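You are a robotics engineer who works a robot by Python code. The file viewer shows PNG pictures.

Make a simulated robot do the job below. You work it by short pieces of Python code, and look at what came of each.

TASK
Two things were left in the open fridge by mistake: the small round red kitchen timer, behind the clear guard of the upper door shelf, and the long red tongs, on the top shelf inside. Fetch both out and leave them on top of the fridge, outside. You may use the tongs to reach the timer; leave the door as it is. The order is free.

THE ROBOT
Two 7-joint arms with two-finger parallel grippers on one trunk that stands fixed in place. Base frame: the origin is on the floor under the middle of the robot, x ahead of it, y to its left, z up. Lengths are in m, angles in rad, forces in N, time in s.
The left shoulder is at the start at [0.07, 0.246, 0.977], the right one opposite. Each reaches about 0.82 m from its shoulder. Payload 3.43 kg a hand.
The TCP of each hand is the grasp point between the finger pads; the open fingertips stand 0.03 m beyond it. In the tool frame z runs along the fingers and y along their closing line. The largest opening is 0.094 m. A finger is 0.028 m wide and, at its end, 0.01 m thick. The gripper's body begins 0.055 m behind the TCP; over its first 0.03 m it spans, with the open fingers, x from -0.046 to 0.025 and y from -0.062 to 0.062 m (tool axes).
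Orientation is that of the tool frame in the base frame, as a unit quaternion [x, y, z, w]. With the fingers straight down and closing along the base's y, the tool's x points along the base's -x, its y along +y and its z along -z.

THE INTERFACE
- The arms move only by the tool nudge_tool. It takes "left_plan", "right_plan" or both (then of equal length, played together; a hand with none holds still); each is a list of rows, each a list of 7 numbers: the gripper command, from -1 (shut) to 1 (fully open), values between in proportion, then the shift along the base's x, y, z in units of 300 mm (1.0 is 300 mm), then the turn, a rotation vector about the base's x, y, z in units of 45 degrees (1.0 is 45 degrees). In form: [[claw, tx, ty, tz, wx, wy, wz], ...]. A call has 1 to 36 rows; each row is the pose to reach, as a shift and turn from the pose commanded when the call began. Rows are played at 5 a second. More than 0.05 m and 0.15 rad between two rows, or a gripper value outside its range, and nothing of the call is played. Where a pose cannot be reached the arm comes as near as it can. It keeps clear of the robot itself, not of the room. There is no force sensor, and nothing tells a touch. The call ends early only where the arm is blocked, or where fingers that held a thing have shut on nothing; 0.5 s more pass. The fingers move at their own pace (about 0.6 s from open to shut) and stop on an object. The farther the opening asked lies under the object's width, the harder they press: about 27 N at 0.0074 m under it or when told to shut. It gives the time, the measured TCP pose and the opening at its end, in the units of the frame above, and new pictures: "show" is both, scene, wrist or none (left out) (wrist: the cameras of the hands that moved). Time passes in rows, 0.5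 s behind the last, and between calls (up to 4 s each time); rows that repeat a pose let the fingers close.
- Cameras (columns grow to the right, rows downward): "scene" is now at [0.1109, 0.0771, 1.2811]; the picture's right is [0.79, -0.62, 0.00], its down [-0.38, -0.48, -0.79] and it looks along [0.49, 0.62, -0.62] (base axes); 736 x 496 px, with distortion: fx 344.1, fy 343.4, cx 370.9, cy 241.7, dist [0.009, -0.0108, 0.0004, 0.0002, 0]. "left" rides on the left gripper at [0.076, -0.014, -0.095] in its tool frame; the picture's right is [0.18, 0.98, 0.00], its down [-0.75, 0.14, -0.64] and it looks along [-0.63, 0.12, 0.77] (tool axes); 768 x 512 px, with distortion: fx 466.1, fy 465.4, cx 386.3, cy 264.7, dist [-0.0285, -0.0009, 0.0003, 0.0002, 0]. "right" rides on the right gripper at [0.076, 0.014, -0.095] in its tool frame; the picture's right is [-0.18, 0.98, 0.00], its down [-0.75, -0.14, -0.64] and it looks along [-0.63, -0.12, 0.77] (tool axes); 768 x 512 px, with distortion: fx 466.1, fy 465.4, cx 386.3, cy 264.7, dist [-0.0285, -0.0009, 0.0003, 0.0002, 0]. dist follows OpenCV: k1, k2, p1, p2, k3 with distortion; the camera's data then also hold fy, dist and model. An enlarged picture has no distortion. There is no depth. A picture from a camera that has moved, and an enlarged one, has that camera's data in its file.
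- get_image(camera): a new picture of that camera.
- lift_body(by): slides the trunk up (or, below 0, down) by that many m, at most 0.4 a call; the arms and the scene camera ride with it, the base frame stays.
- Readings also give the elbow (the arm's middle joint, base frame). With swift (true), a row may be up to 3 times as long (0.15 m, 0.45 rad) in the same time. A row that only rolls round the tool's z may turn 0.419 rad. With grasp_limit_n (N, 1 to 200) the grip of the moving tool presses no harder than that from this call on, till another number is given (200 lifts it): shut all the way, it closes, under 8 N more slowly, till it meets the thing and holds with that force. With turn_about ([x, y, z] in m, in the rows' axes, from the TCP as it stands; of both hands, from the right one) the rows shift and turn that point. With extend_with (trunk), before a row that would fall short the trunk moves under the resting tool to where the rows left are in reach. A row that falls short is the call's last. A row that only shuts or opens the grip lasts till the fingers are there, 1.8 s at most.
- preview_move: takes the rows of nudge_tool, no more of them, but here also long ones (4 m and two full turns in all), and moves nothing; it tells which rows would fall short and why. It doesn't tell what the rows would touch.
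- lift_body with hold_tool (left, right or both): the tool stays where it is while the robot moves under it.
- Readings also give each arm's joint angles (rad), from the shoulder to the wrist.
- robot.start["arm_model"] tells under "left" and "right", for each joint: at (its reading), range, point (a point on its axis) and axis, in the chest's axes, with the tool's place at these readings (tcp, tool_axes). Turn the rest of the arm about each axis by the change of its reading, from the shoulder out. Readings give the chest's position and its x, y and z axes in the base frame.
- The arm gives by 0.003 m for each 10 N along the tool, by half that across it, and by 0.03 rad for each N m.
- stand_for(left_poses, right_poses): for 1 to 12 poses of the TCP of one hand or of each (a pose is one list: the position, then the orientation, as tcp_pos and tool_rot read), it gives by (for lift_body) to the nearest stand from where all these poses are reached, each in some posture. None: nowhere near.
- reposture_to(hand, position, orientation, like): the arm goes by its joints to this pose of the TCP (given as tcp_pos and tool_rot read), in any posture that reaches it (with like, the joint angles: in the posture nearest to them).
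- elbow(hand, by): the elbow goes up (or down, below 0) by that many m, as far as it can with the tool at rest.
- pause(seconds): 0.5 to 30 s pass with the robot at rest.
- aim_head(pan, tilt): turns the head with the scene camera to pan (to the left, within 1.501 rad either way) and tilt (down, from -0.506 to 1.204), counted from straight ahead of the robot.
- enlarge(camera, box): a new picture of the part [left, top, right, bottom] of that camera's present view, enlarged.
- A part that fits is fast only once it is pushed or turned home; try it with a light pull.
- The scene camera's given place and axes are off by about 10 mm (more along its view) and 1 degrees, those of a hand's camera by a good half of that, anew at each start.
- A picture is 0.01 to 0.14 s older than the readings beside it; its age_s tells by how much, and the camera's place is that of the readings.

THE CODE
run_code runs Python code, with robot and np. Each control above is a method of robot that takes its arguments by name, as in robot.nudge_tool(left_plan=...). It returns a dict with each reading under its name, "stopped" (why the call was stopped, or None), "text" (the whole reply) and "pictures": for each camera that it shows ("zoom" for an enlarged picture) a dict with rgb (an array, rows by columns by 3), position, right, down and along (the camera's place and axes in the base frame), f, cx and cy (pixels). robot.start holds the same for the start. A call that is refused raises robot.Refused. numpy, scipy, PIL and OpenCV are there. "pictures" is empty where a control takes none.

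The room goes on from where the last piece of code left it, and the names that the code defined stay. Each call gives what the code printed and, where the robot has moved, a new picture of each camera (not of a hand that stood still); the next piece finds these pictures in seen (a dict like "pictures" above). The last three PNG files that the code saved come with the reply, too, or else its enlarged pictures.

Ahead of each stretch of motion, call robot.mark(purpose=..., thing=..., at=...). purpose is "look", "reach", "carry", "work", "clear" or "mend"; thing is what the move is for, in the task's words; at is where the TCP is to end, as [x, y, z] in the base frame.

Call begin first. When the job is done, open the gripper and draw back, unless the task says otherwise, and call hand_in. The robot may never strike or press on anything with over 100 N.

Request:
begin()

```text
The code runs in /workdir/runs/start0.
clock: 0.0
left_tcp_pos: [0.3541, 0.4472, 1.0641]
left_tool_rot: [-0.001, 1.0, 0.0, 0.0]
left_gripper_width: 0.0941
left_joint angles: [2.96, -0.286, -0.892, 1.759, 0.885, -1.803, -0.344]
left_elbow: [0.139, 0.1878, 1.2525]
right_tcp_pos: [0.4916, 0.0093, 1.0672]
right_tool_rot: [-0.001, 1.0, 0.001, 0.0]
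right_gripper_width: 0.0941
right_joint angles: [2.377, 0.072, 1.208, 1.077, 1.648, 2.161, -2.971]
right_elbow: [0.2791, -0.2424, 1.1801]
trunk travel left (down, up): [-0.557, 0.283]
chest position: [-0.0, -0.0001, 0.9752]
chest axes: [[1.0, 0.0, -0.0001], [0.0, 1.0, -0.0001], [0.0001, 0.0001, 1.0]]
head pan, tilt: [0.902, 0.665]
at 0 s; pictures: scene, right, left
```

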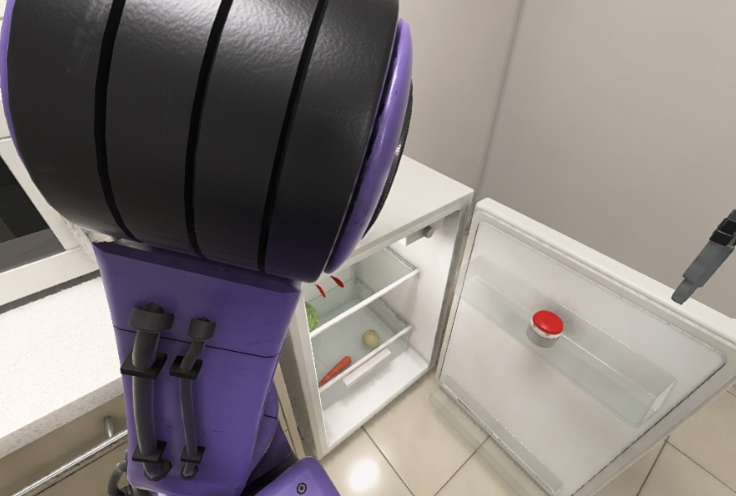

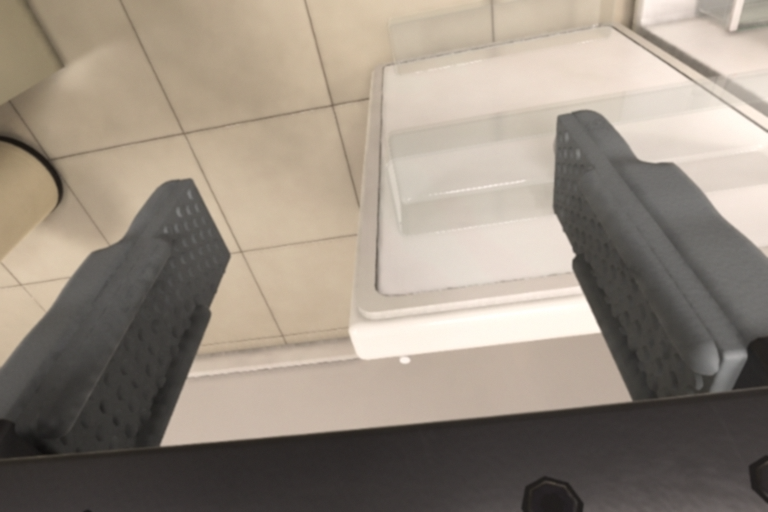

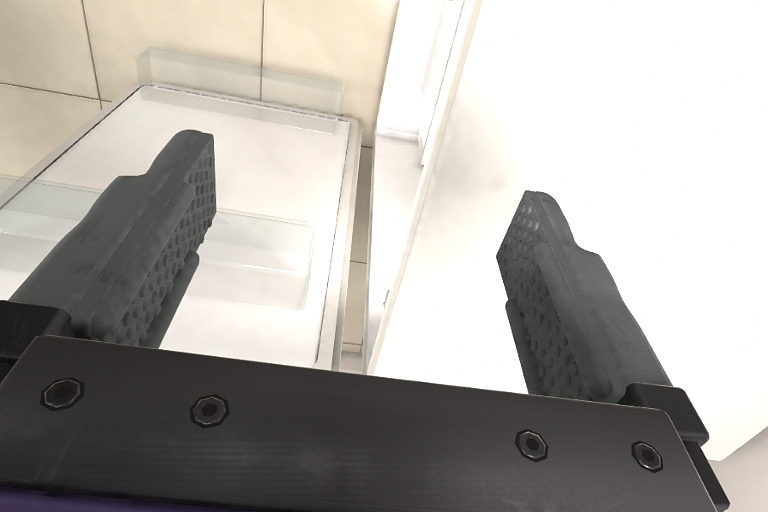

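```python
import json
print({k:(v if k not in('pictures',) else list(v.keys())) for k,v in robot.start.items()})
for c,p in robot.start['pictures'].items():
    print(c,{k:v for k,v in p.items() if k!='rgb'})
z1=robot.enlarge(camera='scene',box=[430,180,736,496])
z2=robot.enlarge(camera='scene',box=[280,150,500,470])
z3=robot.enlarge(camera='scene',box=[500,290,600,370])
print({k:v for k,v in z3['pictures']['zoom'].items() if k!='rgb'}, z3['pictures']['zoom']['rgb'].shape)
```

```text
{'stopped': None, 'text': 'clock: 0.0\nleft_tcp_pos: [0.3541, 0.4472, 1.0641]\nleft_tool_rot: [-0.001, 1.0, 0.0, 0.0]\nleft_gripper_width: 0.0941\nleft_joint angles: [2.96, -0.286, -0.892, 1.759, 0.885, -1.803, -0.344]\nleft_elbow: [0.139, 0.1878, 1.2525]\nright_tcp_pos: [0.4916, 0.0093, 1.0672]\nright_tool_rot: [-0.001, 1.0, 0.001, 0.0]\nright_gripper_width: 0.0941\nright_joint angles: [2.377, 0.072, 1.208, 1.077, 1.648, 2.161, -2.971]\nright_elbow: [0.2791, -0.2424, 1.1801]\ntrunk travel left (down, up): [-0.557, 0.283]\nchest position: [-0.0, -0.0001, 0.9752]\nchest axes: [[1.0, 0.0, -0.0001], [0.0, 1.0, -0.0001], [0.0001, 0.0001, 1.0]]\nhead pan, tilt: [0.902, 0.665]', 'clock': 0.0, 'left_tcp_pos': [0.3541, 0.4472, 1.0641], 'left_tool_rot': [-0.001, 1.0, 0.0, 0.0], 'left_gripper_width': 0.0941, 'left_joint angles': [2.96, -0.286, -0.892, 1.759, 0.885, -1.803, -0.344], 'left_elbow': [0.139, 0.1878, 1.2525], 'right_tcp_pos': [0.4916, 0.0093, 1.0672], 'right_tool_rot': [-0.001, 1.0, 0.001, 0.0], 'right_gripper_width': 0.0941, 'right_joint angles': [2.377, 0.072, 1.208, 1.077, 1.648, 2.161, -2.971], 'right_elbow': [0.2791, -0.2424, 1.1801], 'trunk travel left (down, up)': [-0.557, 0.283], 'chest position': [-0.0, -0.0001, 0.9752], 'chest axes': [[1.0, 0.0, -0.0001], [0.0, 1.0, -0.0001], [0.0001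, 0.0001, 1.0]], 'head pan, tilt': [0.902, 0.665], 'pictures': ['scene', 'right', 'left'], 'arm_model': {'left': {'at': [2.96008, -0.28571, -0.89134, 1.75964, 0.88471, -1.80327, -0.34435], 'range': [[-1.15192, 2.96706], [-0.40143, 2.56563], [-2.56563, 2.56563], [0.03491, 2.51327], [-2.86234, 2.86234], [-2.86234, 2.86234], [-3.00197, 3.00197]], 'point': [[0.0699, 0.177, 0.0001], [0.0699, 0.2462, 0.0001], [0.0849, 0.2217, 0.0821], [0.1395, 0.1867, 0.2764], [0.2139, 0.2668, 0.2962], [0.3534, 0.4455, 0.2788], [0.3534, 0.4456, 0.2238]], 'axis': [[0.0, -1.0, -0.0001], [-0.9836, 0.0, 0.1804], [-0.1731, 0.2819, -0.9437], [-0.7332, 0.6029, 0.3146], [-0.6135, -0.786, 0.0766], [0.292, -0.8155, 0.4997], [-0.0004, -0.0007, 1.0]], 'slides': [False, False, False, False, False, False, False], 'tcp': [0.3535, 0.4457, 0.0888], 'tool_axes': [[-1.0, 0.0001, -0.0004], [0.0001, 1.0, 0.0007], [0.0004, 0.0007, -1.0]]}, 'right': {'at': [2.37749, 0.07226, 1.20777, 1.07704, 1.64811, 2.16107, -2.97072], 'range': [[-1.15192, 2.96706], [-0.40143, 2.56563], [-2.56563, 2.56563], [0.03491, 2.51327], [-2.86234, 2.86234], [-2.86234, 2.86234], [-3.00197, 3.00197]], 'point': [[0.0699, -0.1772, 0.0001], [0.0699, -0.2464, 0.0001], [0.1298, -0.2527, 0.0626], [0.2786, -0.2396, 0.2027], [0.356, -0.1704, 0.2423], [0.4911, 0.0085, 0.2805], [0.4911, 0.0086, 0.2255]], 'axis': [[0.0, -1.0, -0.0001], [0.7221, 0.0001, -0.6918], [0.69, -0.0722, 0.7202], [-0.6573, 0.3541, 0.6652], [0.5939, 0.7868, 0.168], [-0.1474, 0.8537, -0.4995], [0.0002, 0.0008, -1.0]], 'slides': [False, False, False, False, False, False, False], 'tcp': [0.4911, 0.0087, 0.0905], 'tool_axes': [[-1.0, -0.0003, -0.0002], [-0.0003, 1.0, 0.0008], [0.0002, 0.0008, -1.0]]}}}
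scene {'position': array([0.1109, 0.0771, 1.2811]), 'right': array([ 0.7851, -0.6193,  0.    ]), 'down': array([-0.3826, -0.485 , -0.7864]), 'along': array([ 0.487 ,  0.6174, -0.6177]), 'f': 344.1, 'cx': 370.9, 'cy': 241.7, 'fy': 343.4, 'dist': array([ 0.009 , -0.0108,  0.0004,  0.0002,  0.    ]), 'model': 'radial', 'age_s': 0.024}
right {'position': array([0.4146, 0.0221, 1.1622]), 'right': array([0.1832, 0.9831, 0.001 ]), 'down': array([ 0.7542, -0.1412,  0.6412]), 'along': array([ 0.6306, -0.1167, -0.7674]), 'f': 466.1, 'cx': 386.3, 'cy': 264.7, 'fy': 465.4, 'dist': array([-0.0285, -0.0009,  0.0003,  0.0002,  0.    ]), 'model': 'radial', 'age_s': 0.037}
left {'position': array([0.2765, 0.4314, 1.1605]), 'right': array([-1.830e-01,  9.831e-01,  5.000e-04]), 'down': array([0.7533, 0.1399, 0.6426]), 'along': array([ 0.6318,  0.1179, -0.7661]), 'f': 466.1, 'cx': 386.3, 'cy': 264.7, 'fy': 465.4, 'dist': array([-0.0285, -0.0009,  0.0003,  0.0002,  0.    ]), 'model': 'radial', 'age_s': 0.046}
{'position': array([0.1109, 0.0771, 1.2811]), 'right': array([ 0.7851, -0.6193,  0.    ]), 'down': array([-0.3826, -0.485 , -0.7864]), 'along': array([ 0.487 ,  0.6174, -0.6177]), 'f': 2146.2, 'cx': -746.4, 'cy': -300.7, 'age_s': 0.024} (499, 736, 3)
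at 0 s; pictures: 002_zoom.png, 003_zoom.png, 004_zoom.png
```

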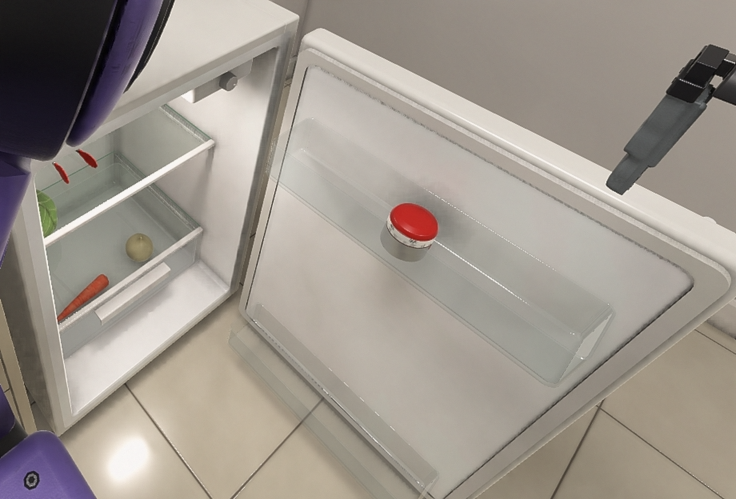

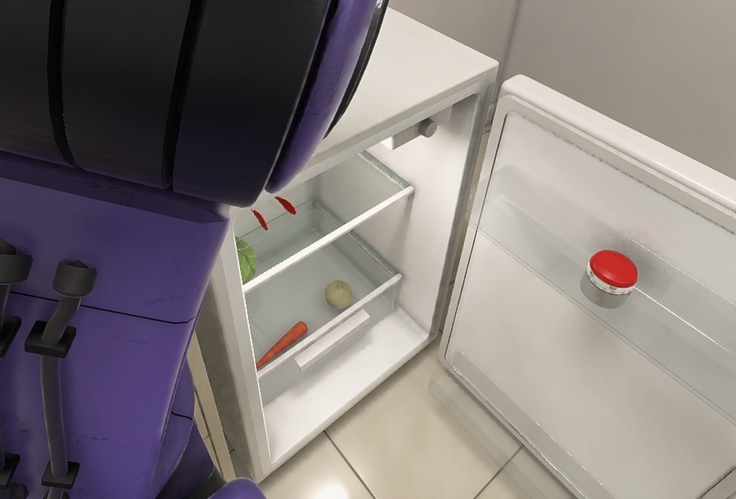

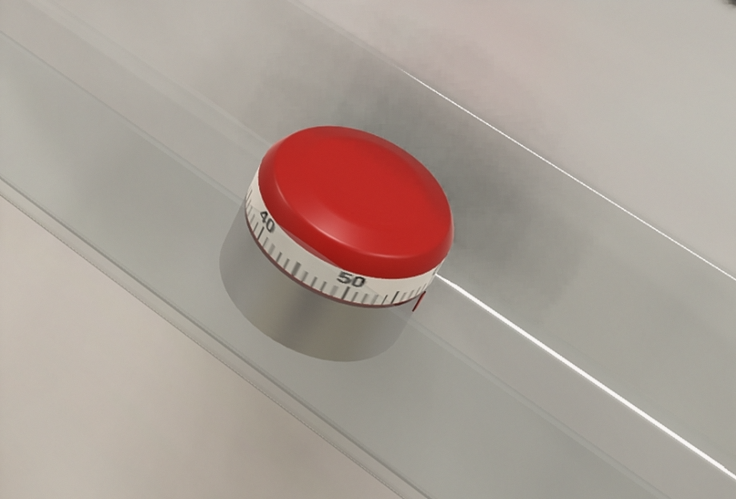

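```python
import cv2
from PIL import Image, ImageDraw
from scipy.spatial.transform import Rotation as Rot
def ray(p,u,v):
    fx=p['f']; fy=p.get('fy',fx)
    K=np.array([[fx,0,p['cx']],[0,fy,p['cy']],[0,0,1.]])
    d=np.array(p.get('dist',np.zeros(5)),float)
    x,y=cv2.undistortPoints(np.array([[[u,v]]],float),K,d)[0,0]
    r=x*np.array(p['right'])+y*np.array(p['down'])+np.array(p['along'])
    return np.array(p['position'],float), r/np.linalg.norm(r)
def proj(p,X):
    X=np.atleast_2d(np.array(X,float))-np.array(p['position'])
    R=np.array([p['right'],p['down'],p['along']])
    c=X@R.T
    fx=p['f']; fy=p.get('fy',fx)
    K=np.array([[fx,0,p['cx']],[0,fy,p['cy']],[0,0,1.]])
    d=np.array(p.get('dist',np.zeros(5)),float)
    uv,_=cv2.projectPoints(c.reshape(-1,1,3),np.zeros(3),np.zeros(3),K,d)
    return uv.reshape(-1,2)
def tri(*obs):
    A=np.zeros((3,3));b=np.zeros(3);rs=[]
    for p,u,v in obs:
        o,r=ray(p,u,v); M=np.eye(3)-np.outer(r,r); A+=M;b+=M@o;rs.append((o,M))
    X=np.linalg.solve(A,b)
    return X,[round(float(np.linalg.norm(M@(X-o))),4) for o,M in rs]
def onz(p,u,v,z):
    o,r=ray(p,u,v); return o+r*(z-o[2])/r[2]
def onplane(p,u,v,n,d):
    o,r=ray(p,u,v); n=np.array(n,float); return o+r*(d-o@n)/(r@n)
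np.set_printoptions(precision=4,suppress=True)
S0=robot.start['pictures']['scene'];R0=robot.start['pictures']['right'];L0=robot.start['pictures']['left']
Z1=z1['pictures']['zoom'];Z2=z2['pictures']['zoom'];Z3=z3['pictures']['zoom']
ZR=robot.enlarge(camera='right',box=[330,0,768,380])['pictures']['zoom']
ZL=robot.enlarge(camera='left',box=[0,30,480,380])['pictures']['zoom']
ZS=robot.enlarge(camera='scene',box=[580,320,736,450])['pictures']['zoom']
```

```text
at 0 s; pictures: 005_zoom.png, 006_zoom.png, 007_zoom.png
```

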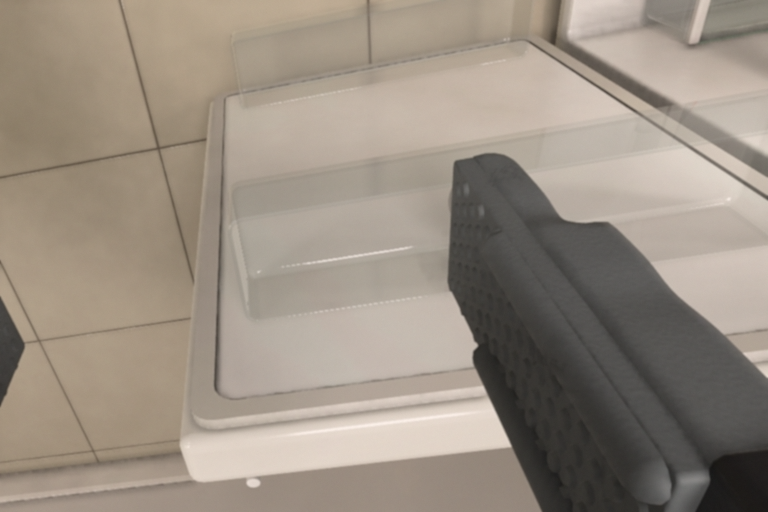

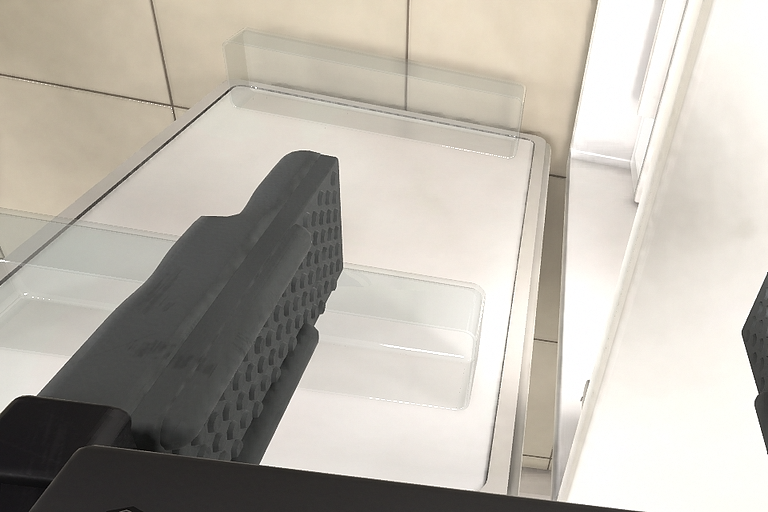

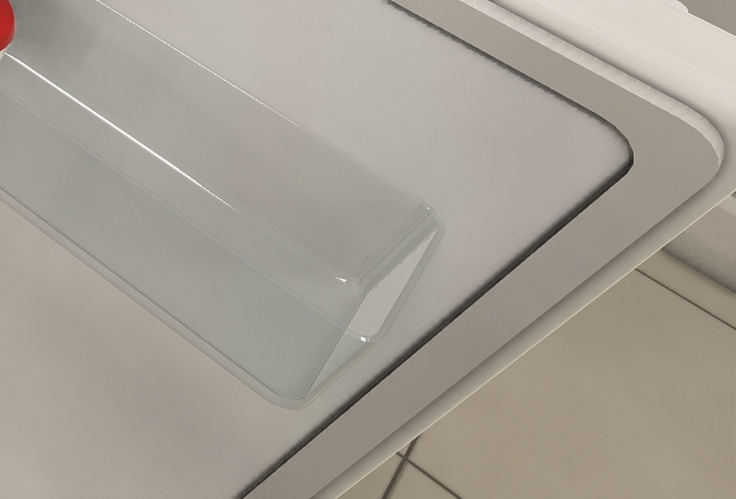

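```python
print('top free',tri((ZS,632,155),(ZR,219,396)))
print('top hinge',tri((Z1,309,66),(ZL,486,488)))
print('bot hinge',tri((Z1,245,315),(ZL,533,139),(ZR,527,39)))
print('bot free',tri((ZL,234,86),(ZR,225,96)))
print('shelf free top back',tri((ZS,430,205),(ZR,252,318)))
print('shelf hinge top back',tri((Z1,308,118),(ZL,466,408)))
print('shelf free bottom front',tri((ZS,295,405),(ZR,233,222)))
print('shelf free top front?',tri((ZS,350,282),(ZR,233,186)))
print('shelf free bottom back?',tri((ZS,368,341),(ZR,250,274)))
print('floor', onz(ZL,174,106,0), onz(ZR,159,148,0), onz(ZL,407,60,0),onz(ZR,369,30,0), onz(Z1,124,382,0), onz(Z1,322,400,0))
for z in (0.82,0.85,0.88):
    print(z,onz(Z2,498,63,z),onz(Z2,390,9,z),onz(Z2,312,158,z), onz(ZL,565,495,z),onz(ZL,715,0,z),onz(L0,722,458,z))
```

```text
top free (array([ 0.7683, -0.0414,  0.7803]), [0.0107, 0.0107])
top hinge (array([0.7104, 0.4318, 0.8291]), [0.0008, 0.0008])
bot hinge (array([0.7126, 0.433 , 0.135 ]), [0.0106, 0.0054, 0.006])
bot free (array([ 0.7224, -0.0401,  0.1151]), [0.0012, 0.0012])
shelf free top back (array([ 0.737 , -0.0042,  0.7202]), [0.0121, 0.0121])
shelf hinge top back (array([0.6987, 0.4052, 0.754 ]), [0.0024, 0.0024])
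shelf free bottom front (array([ 0.7182, -0.0185,  0.5681]), [0.0108, 0.0108])
shelf free top front? (array([0.5659, 0.0122, 0.8214]), [0.0154, 0.0154])
shelf free bottom back? (array([ 0.7826, -0.0198,  0.5726]), [0.0017, 0.0017])
floor [ 0.8283 -0.2007  0.    ] [ 0.8262 -0.1906  0.    ] [0.6747 0.2009 0.    ] [0.6937 0.2158 0.    ] [0.4332 0.5424 0.    ] [0.7595 0.2352 0.    ]
0.82 [0.828  0.5431 0.82  ] [0.832  0.8206 0.82  ] [0.4269 0.5345 0.82  ] [0.7211 0.4971 0.82  ] [0.3397 0.505  0.82  ] [0.84   1.0524 0.82  ]
0.85 [0.7814 0.5128 0.85  ] [0.785  0.7722 0.85  ] [0.4063 0.5047 0.85  ] [0.6819 0.4913 0.85  ] [0.3341 0.4985 0.85  ] [0.7903 0.9977 0.85  ]
0.88 [0.7347 0.4824 0.88  ] [0.7381 0.7238 0.88  ] [0.3857 0.475  0.88  ] [0.6427 0.4855 0.88  ] [0.3285 0.492  0.88  ] [0.7407 0.943  0.88  ]
at 0 s; pictures: none, as the robot has not moved
```

```python
ZL2=robot.enlarge(camera='left',box=[200,200,340,320])['pictures']['zoom']
ZR2=robot.enlarge(camera='right',box=[360,110,560,250])['pictures']['zoom']
ZS2=robot.enlarge(camera='scene',box=[440,240,580,360])['pictures']['zoom']
def enh(p,name,clip=3.0):
    lab=cv2.cvtColor(np.ascontiguousarray(p['rgb']),cv2.COLOR_RGB2LAB)
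    lab[...,0]=cv2.createCLAHE(clipLimit=clip,tileGridSize=(4,4)).apply(cv2.GaussianBlur(lab[...,0],(0,0),0.7))
    Image.fromarray(cv2.cvtColor(lab,cv2.COLOR_LAB2RGB)).save(name)
enh(ZL2,'a.png',6);enh(ZR2,'b.png',6);enh(ZS2,'c.png',6)
```

```text
at 0 s; pictures: a.png, b.png, c.png
```

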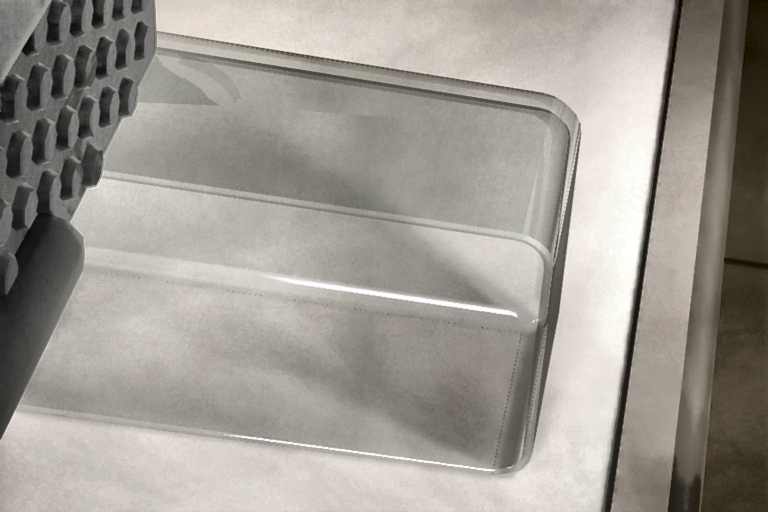

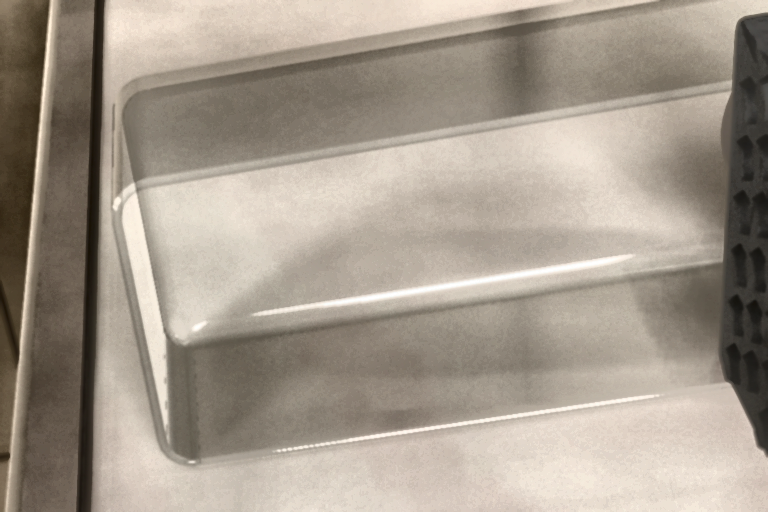

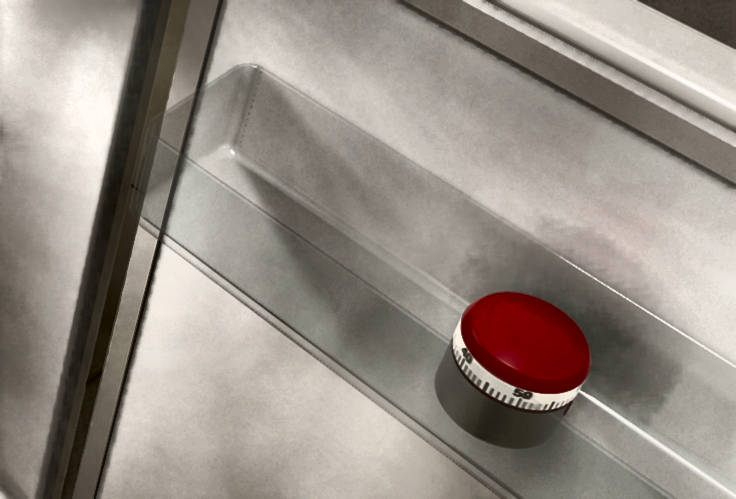

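```python
print('top back',tri((ZL2,520,470),(ZS2,250,64)))
print('bot back',tri((ZL2,535,322),(ZS2,232,152)))
print('top front',tri((ZL2,546,245),(ZS2,150,125)))
print('bot front',tri((ZL2,572,105),(ZS2,130,213)))
for xd in (0.70,0.715,0.73):
    tb=onplane(ZL2,490,472,[1,0,0],xd); bb=onplane(ZL2,500,328,[1,0,0],xd)
    print(xd,'L',tb,bb,onz(ZL2,500,230,tb[2]),onz(ZL2,500,102,bb[2]))
    tb=onplane(ZR2,210,462,[1,0,0],xd); bb=onplane(ZR2,210,344,[1,0,0],xd)
    print(xd,'R',tb,bb,onz(ZR2,160,178,tb[2]),onz(ZR2,160,88,bb[2]))
    tb=onplane(ZS2,265,68,[1,0,0],xd); bb=onplane(ZS2,247,150,[1,0,0],xd)
    print(xd,'S',tb,bb,onz(ZS2,200,167,tb[2]),onz(ZS2,200,262,bb[2]))
    tb=onplane(ZS,420,200,[1,0,0],xd); bb=onplane(ZS,355,272,[1,0,0],xd)
    print(xd,'S free',tb,bb,onz(ZS,350,332,tb[2]),onz(ZS,280,395,bb[2]))
```

```text
top back (array([0.7048, 0.4042, 0.7507]), [0.0016, 0.0016])
bot back (array([0.7039, 0.4001, 0.6855]), [0.0024, 0.0024])
top front (array([0.6188, 0.4052, 0.751 ]), [0.0008, 0.0008])
bot front (array([0.6182, 0.4046, 0.6847]), [0.0023, 0.0023])
0.7 L [0.7    0.3962 0.7599] [0.7    0.3901 0.6984] [0.6095 0.3935 0.7599] [0.6137 0.3848 0.6984]
0.7 R [ 0.7    -0.0032  0.7752] [ 0.7    -0.0004  0.714 ] [ 0.6103 -0.0025  0.7752] [ 0.6141 -0.0018  0.714 ]
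0.7 S [0.7    0.3927 0.7563] [0.7    0.3902 0.6944] [0.6083 0.3644 0.7563] [0.609  0.3512 0.6944]
0.7 S free [0.7    0.0156 0.7535] [0.7    0.0143 0.6936] [0.6097 0.0121 0.7535] [0.6113 0.013  0.6936]
0.715 L [0.715  0.3949 0.7457] [0.715  0.3886 0.682 ] [0.6213 0.3921 0.7457] [0.6257 0.3831 0.682 ]
0.715 R [ 0.715  -0.0045  0.7549] [ 0.715  -0.0016  0.6905] [ 0.6206 -0.0038  0.7549] [ 0.6246 -0.003   0.6905]
0.715 S [0.715  0.4008 0.7429] [0.715  0.3982 0.6795] [0.621  0.3717 0.7429] [0.6217 0.3581 0.6795]
0.715 S free [0.715 0.014 0.74 ] [0.715  0.0126 0.6787] [0.6224 0.0105 0.74  ] [0.624  0.0114 0.6787]
0.73 L [0.73   0.3937 0.7315] [0.73   0.3871 0.6657] [0.6331 0.3908 0.7315] [0.6376 0.3815 0.6657]
0.73 R [ 0.73   -0.0058  0.7346] [ 0.73   -0.0028  0.6669] [ 0.6309 -0.005   0.7346] [ 0.6351 -0.0043  0.6669]
0.73 S [0.73   0.4088 0.7296] [0.73   0.4062 0.6646] [0.6337 0.379  0.7296] [0.6344 0.3651 0.6646]
0.73 S free [0.73   0.0125 0.7266] [0.73   0.011  0.6637] [0.6351 0.0088 0.7266] [0.6367 0.0097 0.6637]
at 0 s; pictures: none, as the robot has not moved
```

```python
from scipy.optimize import least_squares
def circfit(P):
    P=np.array(P)[:,:2]
    r=least_squares(lambda q:np.hypot(P[:,0]-q[0],P[:,1]-q[1])-q[2],[*P.mean(0),0.03]); return r.x,np.abs(r.fun).max()
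bot=[(220,268),(228,295),(250,323),(285,347),(320,359),(350,360),(380,352),(400,336)]
for zf in (0.675,0.685,0.695):
    print(zf,circfit([onz(Z3,u,v,zf) for u,v in bot]))
mid=[(245,215),(255,245),(280,272),(320,297),(360,308),(395,306),(420,293)]
red=[(259,180),(266,210),(290,240),(330,268),(370,278),(410,275),(440,261),(454,228)]
for z in (0.71,0.715,0.72,0.725,0.73,0.735,0.74):
    print(z,circfit([onz(Z3,u,v,z) for u,v in mid]),circfit([onz(Z3,u,v,z) for u,v in red]), onz(Z3,360,185,z))
```

```text
0.675 (array([0.67  , 0.2077, 0.0291]), np.float64(0.0004613411476927995))
0.685 (array([0.6608, 0.2056, 0.0286]), np.float64(0.00045372951268672634))
0.695 (array([0.6515, 0.2034, 0.0281]), np.float64(0.0004461178775913843))
0.71 (array([0.6637, 0.2059, 0.0285]), np.float64(0.00021264370181050748)) (array([0.6793, 0.2092, 0.0299]), np.float64(0.0010266596531068664)) [0.6888 0.2123 0.71  ]
0.715 (array([0.6589, 0.2047, 0.0283]), np.float64(0.00021078199897704014)) (array([0.6743, 0.2081, 0.0296]), np.float64(0.0010176712133205049)) [0.6837 0.2111 0.715 ]
0.72 (array([0.654 , 0.2036, 0.028 ]), np.float64(0.00020892029612587168)) (array([0.6693, 0.2069, 0.0293]), np.float64(0.001008682773480967)) [0.6787 0.2099 0.72  ]
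0.725 (array([0.6492, 0.2025, 0.0278]), np.float64(0.0002070585933087732)) (array([0.6644, 0.2057, 0.0291]), np.float64(0.0009996943338167683)) [0.6736 0.2088 0.725 ]
0.73 (array([0.6443, 0.2013, 0.0275]), np.float64(0.00020519689045775044)) (array([0.6594, 0.2046, 0.0288]), np.float64(0.0009907058938643382)) [0.6686 0.2076 0.73  ]
0.735 (array([0.6395, 0.2002, 0.0273]), np.float64(0.0002033351876102145)) (array([0.6544, 0.2034, 0.0285]), np.float64(0.0009817174540839024)) [0.6635 0.2064 0.735 ]
0.74 (array([0.6347, 0.1991, 0.027 ]), np.float64(0.00020147348478139274)) (array([0.6494, 0.2023, 0.0283]), np.float64(0.0009727290142038693)) [0.6584 0.2052 0.74  ]
at 0 s; pictures: none, as the robot has not moved
```

```python
ZT=robot.enlarge(camera='scene',box=[295,235,435,345])['pictures']['zoom']
ZT2=robot.enlarge(camera='scene',box=[270,300,470,480])['pictures']['zoom']
ZT3=robot.enlarge(camera='scene',box=[340,140,520,280])['pictures']['zoom']
AM=robot.start['arm_model']
def fk(q,hand='left',chest=np.array([0,0,0.9752])):
    m=AM[hand]; R=np.eye(3); t=np.zeros(3); pts=[];axs=[]
    for i in range(7):
        p=np.array(m['point'][i]); a=np.array(m['axis'][i]); a=a/np.linalg.norm(a)
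        pts.append(R@p+t+chest); axs.append(R@a)
        Ri=Rot.from_rotvec(a*(q[i]-m['at'][i])).as_matrix()
        t=R@(p-Ri@p)+t; R=R@Ri
    return R@np.array(m['tcp'])+t+chest, R@np.array(m['tool_axes']).T, np.array(pts), np.array(axs)
print(fk(robot.start['left_joint angles']))
print(fk([0,0,0,0.035,0,0,0]))
```

```text
(array([0.3536, 0.4459, 1.0643]), array([[-1.    , -0.0008,  0.0013],
       [-0.0008,  1.    ,  0.0015],
       [-0.0013,  0.0015, -1.    ]]), array([[0.0699, 0.177 , 0.9753],
       [0.0699, 0.2462, 0.9753],
       [0.0849, 0.2217, 1.0573],
       [0.1395, 0.1866, 1.2516],
       [0.2139, 0.2667, 1.2715],
       [0.3533, 0.4455, 1.2543],
       [0.3534, 0.4456, 1.1993]]), array([[ 0.    , -1.    , -0.0001],
       [-0.9836, -0.    ,  0.1805],
       [-0.1732,  0.2822, -0.9436],
       [-0.7336,  0.6023,  0.3148],
       [-0.6132, -0.7863,  0.0756],
       [ 0.292 , -0.8157,  0.4993],
       [-0.0013, -0.0015,  1.    ]]))
(array([0.0517, 0.2463, 0.1606]), array([[-0.9994, -0.0002, -0.0348],
       [-0.0002,  1.    ,  0.0001],
       [ 0.0348,  0.0001, -0.9994]]), array([[0.0699, 0.177 , 0.9753],
       [0.0699, 0.2462, 0.9753],
       [0.0699, 0.2462, 0.8884],
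       [0.0403, 0.2462, 0.6857],
       [0.0662, 0.2462, 0.5777],
       [0.0582, 0.2462, 0.3505],
       [0.0563, 0.2463, 0.2955]]), array([[ 0.    , -1.    , -0.0001],
       [ 1.    ,  0.    ,  0.0001],
       [-0.0001, -0.0001,  1.    ],
       [-0.    ,  1.    ,  0.0001],
       [ 0.0348, -0.0001,  0.9994],
       [ 0.0175, -0.866 ,  0.4997],
       [ 0.0348, -0.0001,  0.9994]]))
at 0 s; pictures: 011_zoom.png, 012_zoom.png, 013_zoom.png
```

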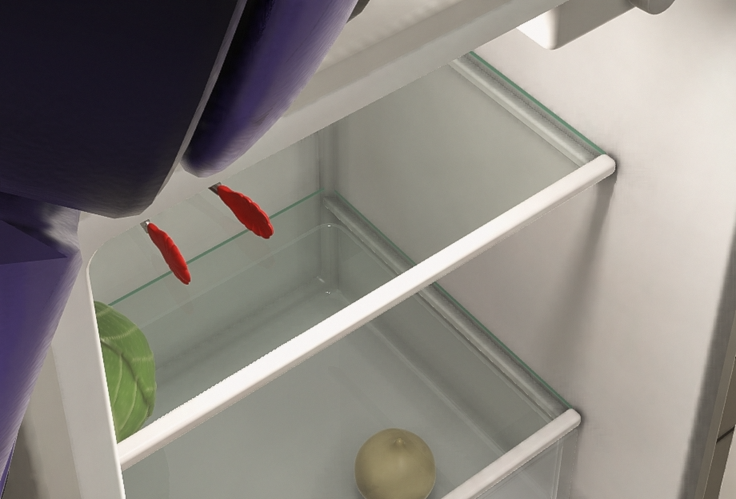

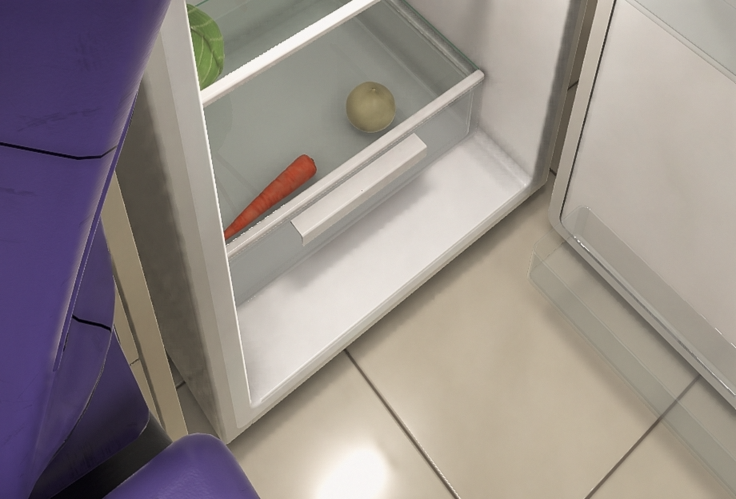

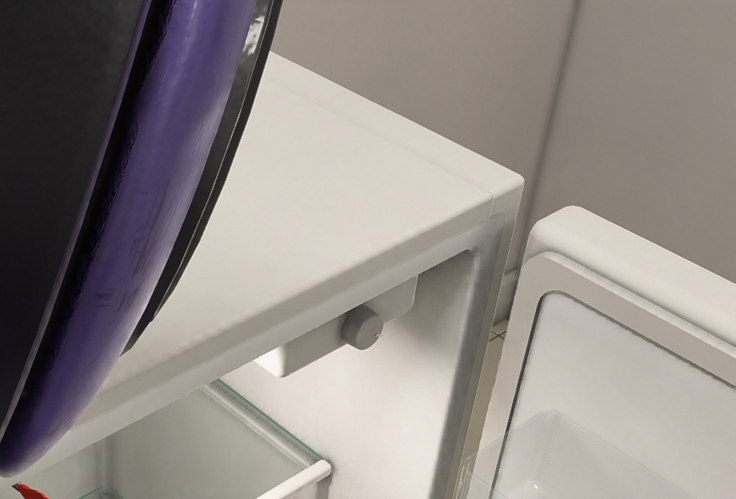

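```python
for yf in (0.48,0.49,0.50,0.51):
    f=lambda p,u,v:onplane(p,u,v,[0,1,0],yf)
    print(yf,'BL',f(ZT2,225,443),'BR',f(ZT2,546,181),'TR',f(ZT3,523,178),'inner TR',f(ZT3,480,246),'inner TL',f(ZT,88,255),'inner BL',f(ZT2,252,405),'inner BR',f(ZT2,531,180))
print('L view bottom edge',onz(ZL,597,0,0.03),onz(ZL,570,150,0.03))
for xw in (0.70,0.715,0.73):
    a=onplane(ZT,612,160,[1,0,0],xw);b=onplane(ZT,578,413,[1,0,0],xw)
    print(xw,a,b,onz(ZT,120,450,a[2]),'tips',onz(ZT,188,283,a[2]+.01),onz(ZT,270,236,a[2]+.01),onz(ZT,147,224,a[2]+.01),onz(ZT,218,188,a[2]+.01),'cab',onz(ZT,157,380,a[2]+.05))
```

```text
0.48 BL [0.2354 0.48   0.1696] BR [0.7149 0.48   0.1801] TR [0.731  0.48   0.8835] inner TR [0.6982 0.48   0.8442] inner TL [0.278  0.48   0.8412] inner BL [0.272  0.48   0.2056] inner BR [0.6825 0.48   0.2142]
0.49 BL [0.2385 0.49   0.142 ] BR [0.7299 0.49   0.1528] TR [0.7464 0.49   0.8736] inner TR [0.7128 0.49   0.8334] inner TL [0.2821 0.49   0.8303] inner BL [0.276  0.49   0.1789] inner BR [0.6967 0.49   0.1878]
0.5 BL [0.2416 0.5    0.1145] BR [0.7449 0.5    0.1254] TR [0.7618 0.5    0.8637] inner TR [0.7273 0.5    0.8225] inner TL [0.2863 0.5    0.8193] inner BL [0.28   0.5    0.1522] inner BR [0.7109 0.5    0.1613]
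0.51 BL [0.2447 0.51   0.0869] BR [0.7599 0.51   0.0981] TR [0.7772 0.51   0.8539] inner TR [0.7419 0.51   0.8117] inner TL [0.2904 0.51   0.8084] inner BL [0.284  0.51   0.1255] inner BR [0.7251 0.51   0.1348]
L view bottom edge [0.5198 0.4956 0.03  ] [0.7679 0.4955 0.03  ]
0.7 [0.7    0.5892 0.5685] [0.7    0.5937 0.2975] [0.3222 0.5893 0.5685] tips [0.4137 0.6627 0.5785] [0.475  0.6645 0.5785] [0.4202 0.7211 0.5785] [0.4732 0.7207 0.5785] cab [0.346  0.5805 0.6185]
0.715 [0.715  0.6023 0.5503] [0.715  0.6068 0.2724] [0.3276 0.6024 0.5503] tips [0.4215 0.6779 0.5603] [0.4844 0.6797 0.5603] [0.4282 0.7377 0.5603] [0.4825 0.7374 0.5603] cab [0.3524 0.5942 0.6003]
0.73 [0.73   0.6153 0.5322] [0.73   0.62   0.2474] [0.3329 0.6154 0.5322] tips [0.4293 0.693  0.5422] [0.4938 0.6948 0.5422] [0.4362 0.7544 0.5422] [0.4919 0.754  0.5422] cab [0.3588 0.608  0.5822]
at 0 s; pictures: none, as the robot has not moved
```

```python
RD=Rot.from_quat([0,1,0,0])
def ori(yaw_deg,tilt_deg):
    # fingers down, leaning so that they point along heading yaw; camera on the near/under side
    return Rot.from_euler('z',yaw_deg,degrees=True)*Rot.from_euler('y',-tilt_deg,degrees=True)*RD
last=dict(robot.start)
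def cur(hand='left'):
    return np.array(last[hand+'_tcp_pos']),Rot.from_quat(last[hand+'_tool_rot'])
def rows_from(poses,hand='left'):
    p0,r0=cur(hand); out=[]
    for g,p,r in poses:
        out.append([float(g),*map(float,(np.array(p)-p0)/0.3),*map(float,(r*r0.inv()).as_rotvec()/(np.pi/4))])
    return out
from scipy.spatial.transform import Slerp
from scipy.ndimage import gaussian_filter1d
def path(wps,hand='left',g0=1,vmax=0.04,wmax=0.12,blend=0.6,start=None,ease=(1.5,2.0)):
    p0,r0=start if start else cur(hand)
    P=[p0]+[np.array(w[1],float) for w in wps]; Rr=[r0]+[w[2] for w in wps]; G=[g0]+[w[0] for w in wps]
    T=[0]
    for i in range(1,len(P)):
        v=wps[i-1][3] if len(wps[i-1])>3 else vmax
        T.append(T[-1]+max(np.linalg.norm(P[i]-P[i-1])/v,(Rr[i]*Rr[i-1].inv()).magnitude()/wmax,1e-3))
    T=np.array(T); N=2000; tt=np.linspace(0,T[-1],N)
    Pd=np.array([np.interp(tt,T,np.array(P)[:,k]) for k in range(3)]).T
    Q=Slerp(T,Rot.concatenate(Rr))(np.clip(tt,0,T[-1])).as_quat()
    for i in range(1,N):
        if Q[i]@Q[i-1]<0:Q[i]*=-1
    X=np.c_[Pd,Q]
    if blend>0 and len(P)>2:
        ext=np.r_[2*X[0]-X[:0:-1],X,2*X[-1]-X[-2::-1]]
        X=gaussian_filter1d(ext,blend/T[-1]*N,axis=0)[N-1:2*N-1]
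    a,b=ease
    n=int(np.ceil(T[-1]+(a+b)/2)); s=np.linspace(0,n,2001)
    vel=np.minimum(1,np.minimum(s/a,(n-s)/b)); c=np.r_[0,np.cumsum((vel[1:]+vel[:-1])/2)]; c=c/c[-1]*T[-1]
    out=[]
    for k in range(1,n+1):
        t=np.interp(k,s,c); x=np.array([np.interp(t,tt,X[:,j]) for j in range(7)])
        out.append((float(np.interp(t,T,G)),x[:3],Rot.from_quat(x[3:])))
    return out
def show(r):
    global last
    last.update({k:v for k,v in r.items() if k!='pictures'})
    print(r['text'])
def go(poses,hand='left',**kw):
    r=robot.nudge_tool(**{hand+'_plan':rows_from(poses,hand)},**kw); show(r); return r
RT=ori(0,18); print(RT.as_matrix())
Gt=np.array([0.661,0.206,0.727]); ax=RT.as_matrix()[:,2]
pl=path([(1,Gt-0.26*ax,RT),(1,Gt-0.13*ax,RT,0.03)],blend=1.2)
for g,p,r in pl: print(p)
pv=robot.preview_move(left_plan=rows_from(pl)); print(pv)
```

```text
[[-0.9511  0.      0.309 ]
 [ 0.      1.      0.    ]
 [-0.309   0.     -0.9511]]
[0.3627 0.4381 1.0607]
[0.3863 0.4129 1.0513]
[0.412  0.3855 1.0411]
[0.4378 0.3581 1.0309]
[0.4635 0.3307 1.0207]
[0.4892 0.3033 1.0105]
[0.5148 0.2761 1.0002]
[0.5397 0.2502 0.989 ]
[0.5621 0.2283 0.9752]
[0.5797 0.2142 0.9565]
[0.5925 0.208  0.9327]
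[0.6026 0.2063 0.906 ]
[0.6118 0.206  0.8784]
[0.6186 0.206  0.8576]
[0.6208 0.206  0.8506]
{'stopped': None, 'text': "left hand would fall short: row 4, 5, 6, 7, 8, 9, 10, 11 (row 4: the arm would meet the robot's body; short by 0.039 m and 0.035 rad; another posture of the arm reaches the last pose; with extend_with the robot looks for a place from which the rows are in reach)", 'left hand would fall short': "row 4, 5, 6, 7, 8, 9, 10, 11 (row 4: the arm would meet the robot's body; short by 0.039 m and 0.035 rad; another posture of the arm reaches the last pose; with extend_with the robot looks for a place from which the rows are in reach)", 'pictures': {}}
at 0 s; pictures: scene
```

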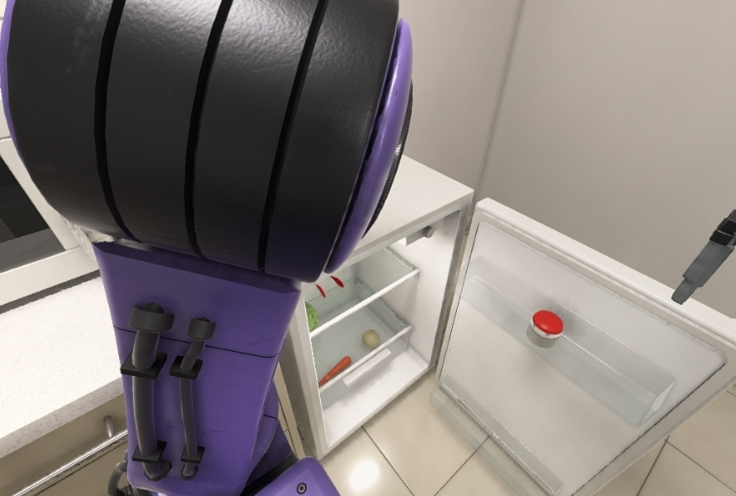

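```python
def pvw(pl,hand='left'):
    try:
        return robot.preview_move(**{hand+'_plan':rows_from(pl,hand)})['text']
    except robot.Refused as e: return 'REFUSED '+str(e)
for via in ([0.50,0.40,1.0],[0.52,0.43,1.0],[0.46,0.40,0.98],[0.50,0.36,0.98],[0.55,0.44,1.04]):
    pl=path([(1,via,ori(0,10)),(1,Gt-0.24*ax,RT),(1,Gt-0.13*ax,RT,0.03)],blend=1.2)
    print(via,len(pl),pvw(pl))
```

```text
[0.5, 0.4, 1.0] 16 every row is in reach
[0.52, 0.43, 1.0] 16 every row is in reach
[0.46, 0.4, 0.98] 15 every row is in reach
[0.5, 0.36, 0.98] 15 every row is in reach
[0.55, 0.44, 1.04] 17 every row is in reach
at 0 s; pictures: scene
```

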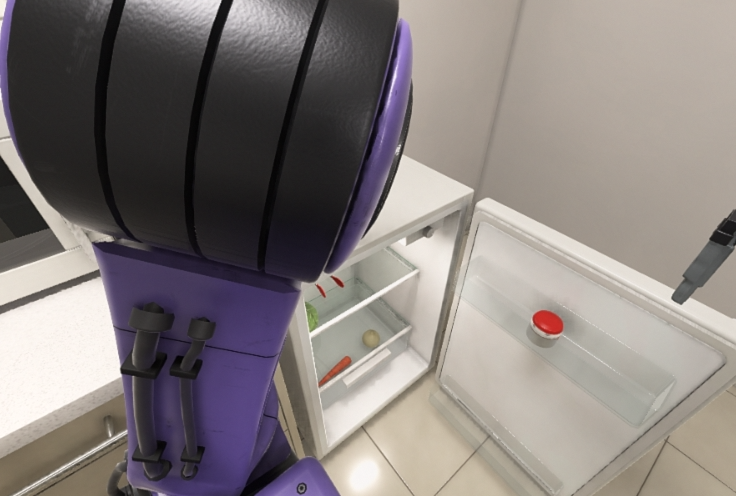

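```python
pl=path([(1,[0.49,0.385,0.99],ori(0,10)),(1,Gt-0.22*ax,RT),(1,Gt-0.12*ax,RT,0.03)],blend=1.2)
t=pvw(pl); print(t)
assert 'every row' in t
robot.mark(purpose='reach',thing='kitchen timer',at=list(map(float,Gt)))
r1=go(pl,show='both')
```

```text
every row is in reach
clock: 3.5
left_tcp_pos: [0.6248, 0.2035, 0.841]
left_tool_rot: [0.0, 0.988, 0.0, 0.154]
left_gripper_width: 0.0941
left_joint angles: [2.463, -0.216, -0.091, 1.482, 0.517, -0.806, 0.103]
left_elbow: [0.274, 0.1905, 1.1813]
right_tcp_pos: [0.4919, 0.0093, 1.067]
right_tool_rot: [-0.001, 1.0, 0.001, 0.0]
right_gripper_width: 0.0941
right_joint angles: [2.377, 0.072, 1.208, 1.077, 1.648, 2.161, -2.971]
right_elbow: [0.2777, -0.2388, 1.18]
left joints allow a turn about the tool's z of: [4.014, -0.524]
trunk travel left (down, up): [-0.557, 0.283]
chest position: [0.0001, -0.0001, 0.9754]
chest axes: [[1.0, 0.0, -0.0003], [0.0, 1.0, -0.0001], [0.0003, 0.0001, 1.0]]
head pan, tilt: [0.902, 0.665]
at 4 s; pictures: scene, left
```

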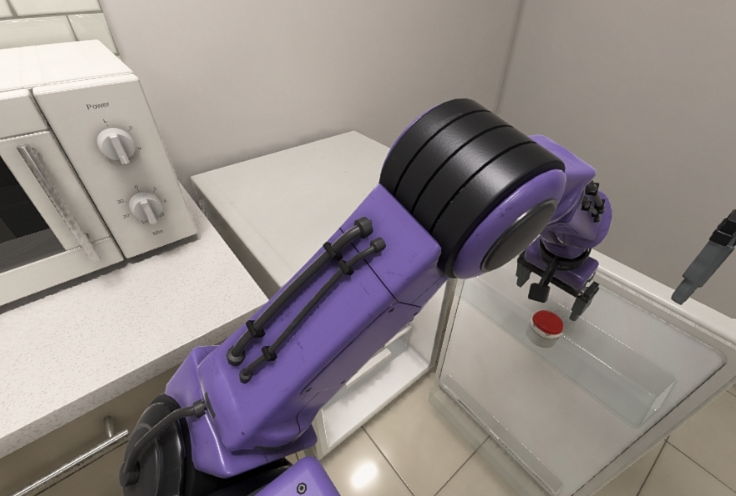

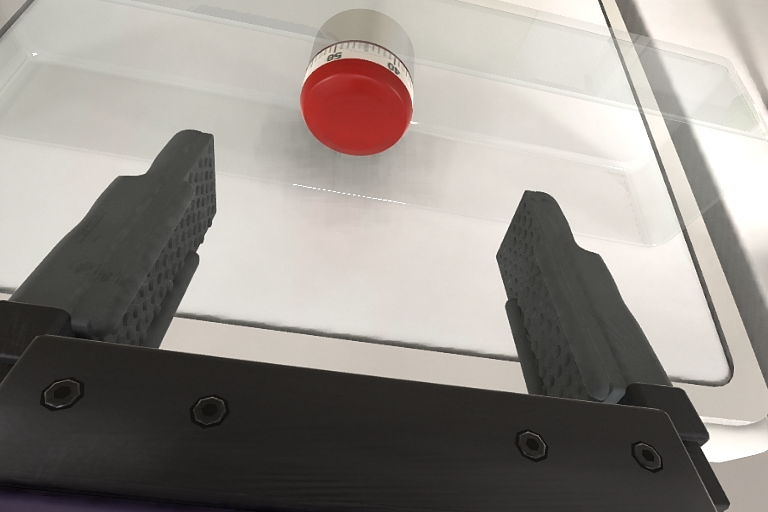

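```python
L1=seen['left'];S1=seen['scene']
print({k:v for k,v in L1.items() if k!='rgb'})
A1=robot.enlarge(camera='left',box=[240,0,480,170])['pictures']['zoom']
A2=robot.enlarge(camera='left',box=[520,20,768,420])['pictures']['zoom']
A3=robot.enlarge(camera='scene',box=[480,220,640,355])['pictures']['zoom']
Image.fromarray(A1['rgb']).save('a.png');enh(A2,'b.png',6);Image.fromarray(A3['rgb']).save('c.png')
```

```text
{'position': array([0.5237, 0.1897, 0.9091]), 'right': array([-0.1767,  0.9826, -0.0562]), 'down': array([0.5228, 0.142 , 0.8405]), 'along': array([ 0.8339,  0.1192, -0.5389]), 'f': 466.1, 'cx': 386.3, 'cy': 264.7, 'fy': 465.4, 'dist': array([-0.0285, -0.0009,  0.0003,  0.0002,  0.    ]), 'model': 'radial', 'age_s': 0.034}
at 4 s; pictures: a.png, b.png, c.png
```

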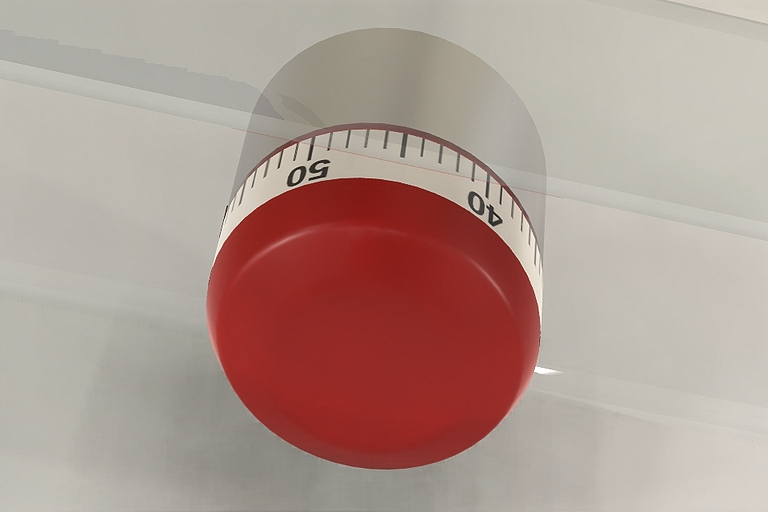

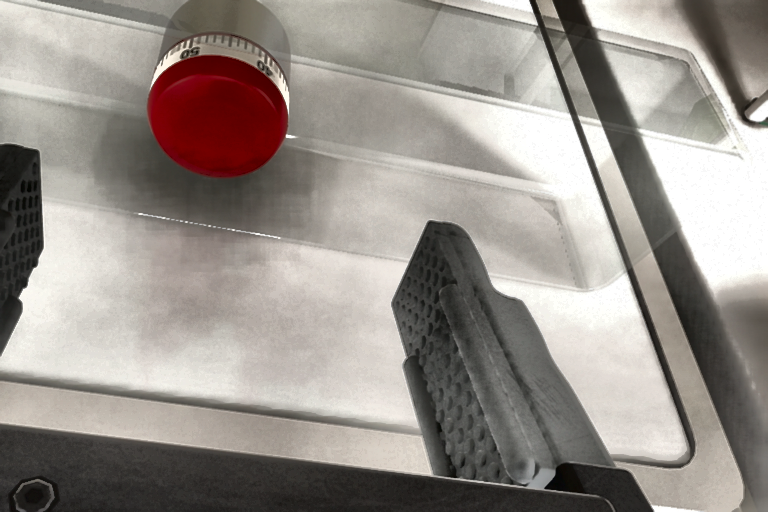

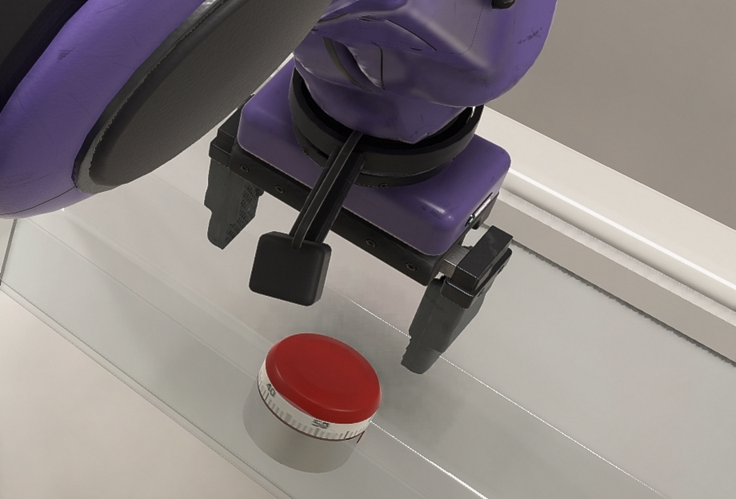

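```python
print('50',tri((A1,314,138),(Z3,349,303)))
print('45',tri((A1,405,133),(Z3,295,283)))
print('40',tri((A1,488,171),(Z3,260,249)))
print('gasket',tri((A2,690,464),(ZL,486,488)))
print('top back',tri((A2,595,289),(ZL2,520,470)))
print('bot back',tri((A2,560,198),(ZL2,535,322)))
print('top front',tri((A2,742,157),(ZL2,546,245)))
print('bot front',tri((A2,690,54),(ZL2,572,105)))
botL=[(262,97),(290,62),(330,38),(385,28),(440,38),(490,68),(530,115),(545,160)]
midL=[(232,200),(262,165),(300,139),(350,124),(400,127),(450,144),(500,178),(530,220)]
redL=[(218,250),(250,210),(300,187),(360,178),(420,189),(480,220),(520,262),(538,310)]
for z in (0.675,0.68,0.685,0.69): print(z,circfit([onz(A1,u,v,z) for u,v in botL]))
for z in (0.705,0.71,0.715,0.72,0.725,0.73): print(z,circfit([onz(A1,u,v,z) for u,v in midL]),circfit([onz(A1,u,v,z) for u,v in redL]))
p,r=cur()
# fingertips in tool frame
for uv in [(213,134),(215,213),(526,191),(497,257)]:
    o,d=ray(L1,*uv); o=r.inv().apply(o-p); d=r.inv().apply(d)
    s=-1 if uv[0]<300 else 1
    print(uv,o+d*(s*0.047-o[1])/d[1])
print('guard',onz(A1,100,88,0.748),onz(A1,650,208,0.748),'back',onz(L1,350,194,0.748))
```

```text
50 (array([0.6405, 0.1834, 0.7192]), [0.007, 0.007])
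45 (array([0.6415, 0.1981, 0.7114]), [0.0084, 0.0084])
40 (array([0.6495, 0.2129, 0.7054]), [0.0088, 0.0088])
gasket (array([0.7462, 0.4308, 0.8081]), [0.0042, 0.0042])
top back (array([0.7406, 0.4019, 0.7209]), [0.0014, 0.0014])
bot back (array([0.7394, 0.3977, 0.6546]), [0.0031, 0.0031])
top front (array([0.6506, 0.4029, 0.7165]), [0.0015, 0.0015])
bot front (array([0.6479, 0.4026, 0.6503]), [0.0017, 0.0017])
0.675 (array([0.6803, 0.1918, 0.0279]), np.float64(0.0002369967810525314))
0.68 (array([0.6769, 0.1918, 0.0273]), np.float64(0.00023193491040980271))
0.685 (array([0.6736, 0.1917, 0.0267]), np.float64(0.0002268730398166767))
0.69 (array([0.6702, 0.1917, 0.0261]), np.float64(0.0002218111691699269))
0.705 (array([0.6792, 0.1918, 0.028 ]), np.float64(0.0002978657411932678)) (array([0.6913, 0.1915, 0.0305]), np.float64(0.00023939794257727895))
0.71 (array([0.6754, 0.1917, 0.0273]), np.float64(0.00029056868735911207)) (array([0.6872, 0.1914, 0.0298]), np.float64(0.00023353322086592035))
0.715 (array([0.6716, 0.1917, 0.0266]), np.float64(0.00028327163353123255)) (array([0.6831, 0.1914, 0.029 ]), np.float64(0.00022766849916591378))
0.72 (array([0.6678, 0.1916, 0.0259]), np.float64(0.00027597457968932607)) (array([0.679 , 0.1913, 0.0283]), np.float64(0.00022180377742961332))
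0.725 (array([0.664 , 0.1916, 0.0252]), np.float64(0.00026867752586601235)) (array([0.6749, 0.1913, 0.0275]), np.float64(0.00021593905571529182))
0.73 (array([0.6602, 0.1915, 0.0246]), np.float64(0.000261380472039479)) (array([0.6708, 0.1912, 0.0268]), np.float64(0.00021007433399780617))
(213, 134) [ 0.0196 -0.047   0.0134]
(215, 213) [-0.0031 -0.047   0.0117]
(526, 191) [0.0051 0.047  0.0391]
(497, 257) [-0.0239  0.047   0.0392]
guard [0.6271 0.1538 0.748 ] [0.6285 0.224  0.748 ] back [0.7105 0.1948 0.748 ]
at 4 s; pictures: none, as the robot has not moved
```

```python
B1=robot.enlarge(camera='left',box=[90,110,290,243])['pictures']['zoom']
B2=robot.enlarge(camera='left',box=[440,170,640,303])['pictures']['zoom']
B3=robot.enlarge(camera='scene',box=[500,245,622,328])['pictures']['zoom']
print(fk(last['left_joint angles'])[0])
```

```text
[0.6251 0.2035 0.8399]
at 4 s; pictures: 028_zoom.png, 029_zoom.png, 030_zoom.png
```

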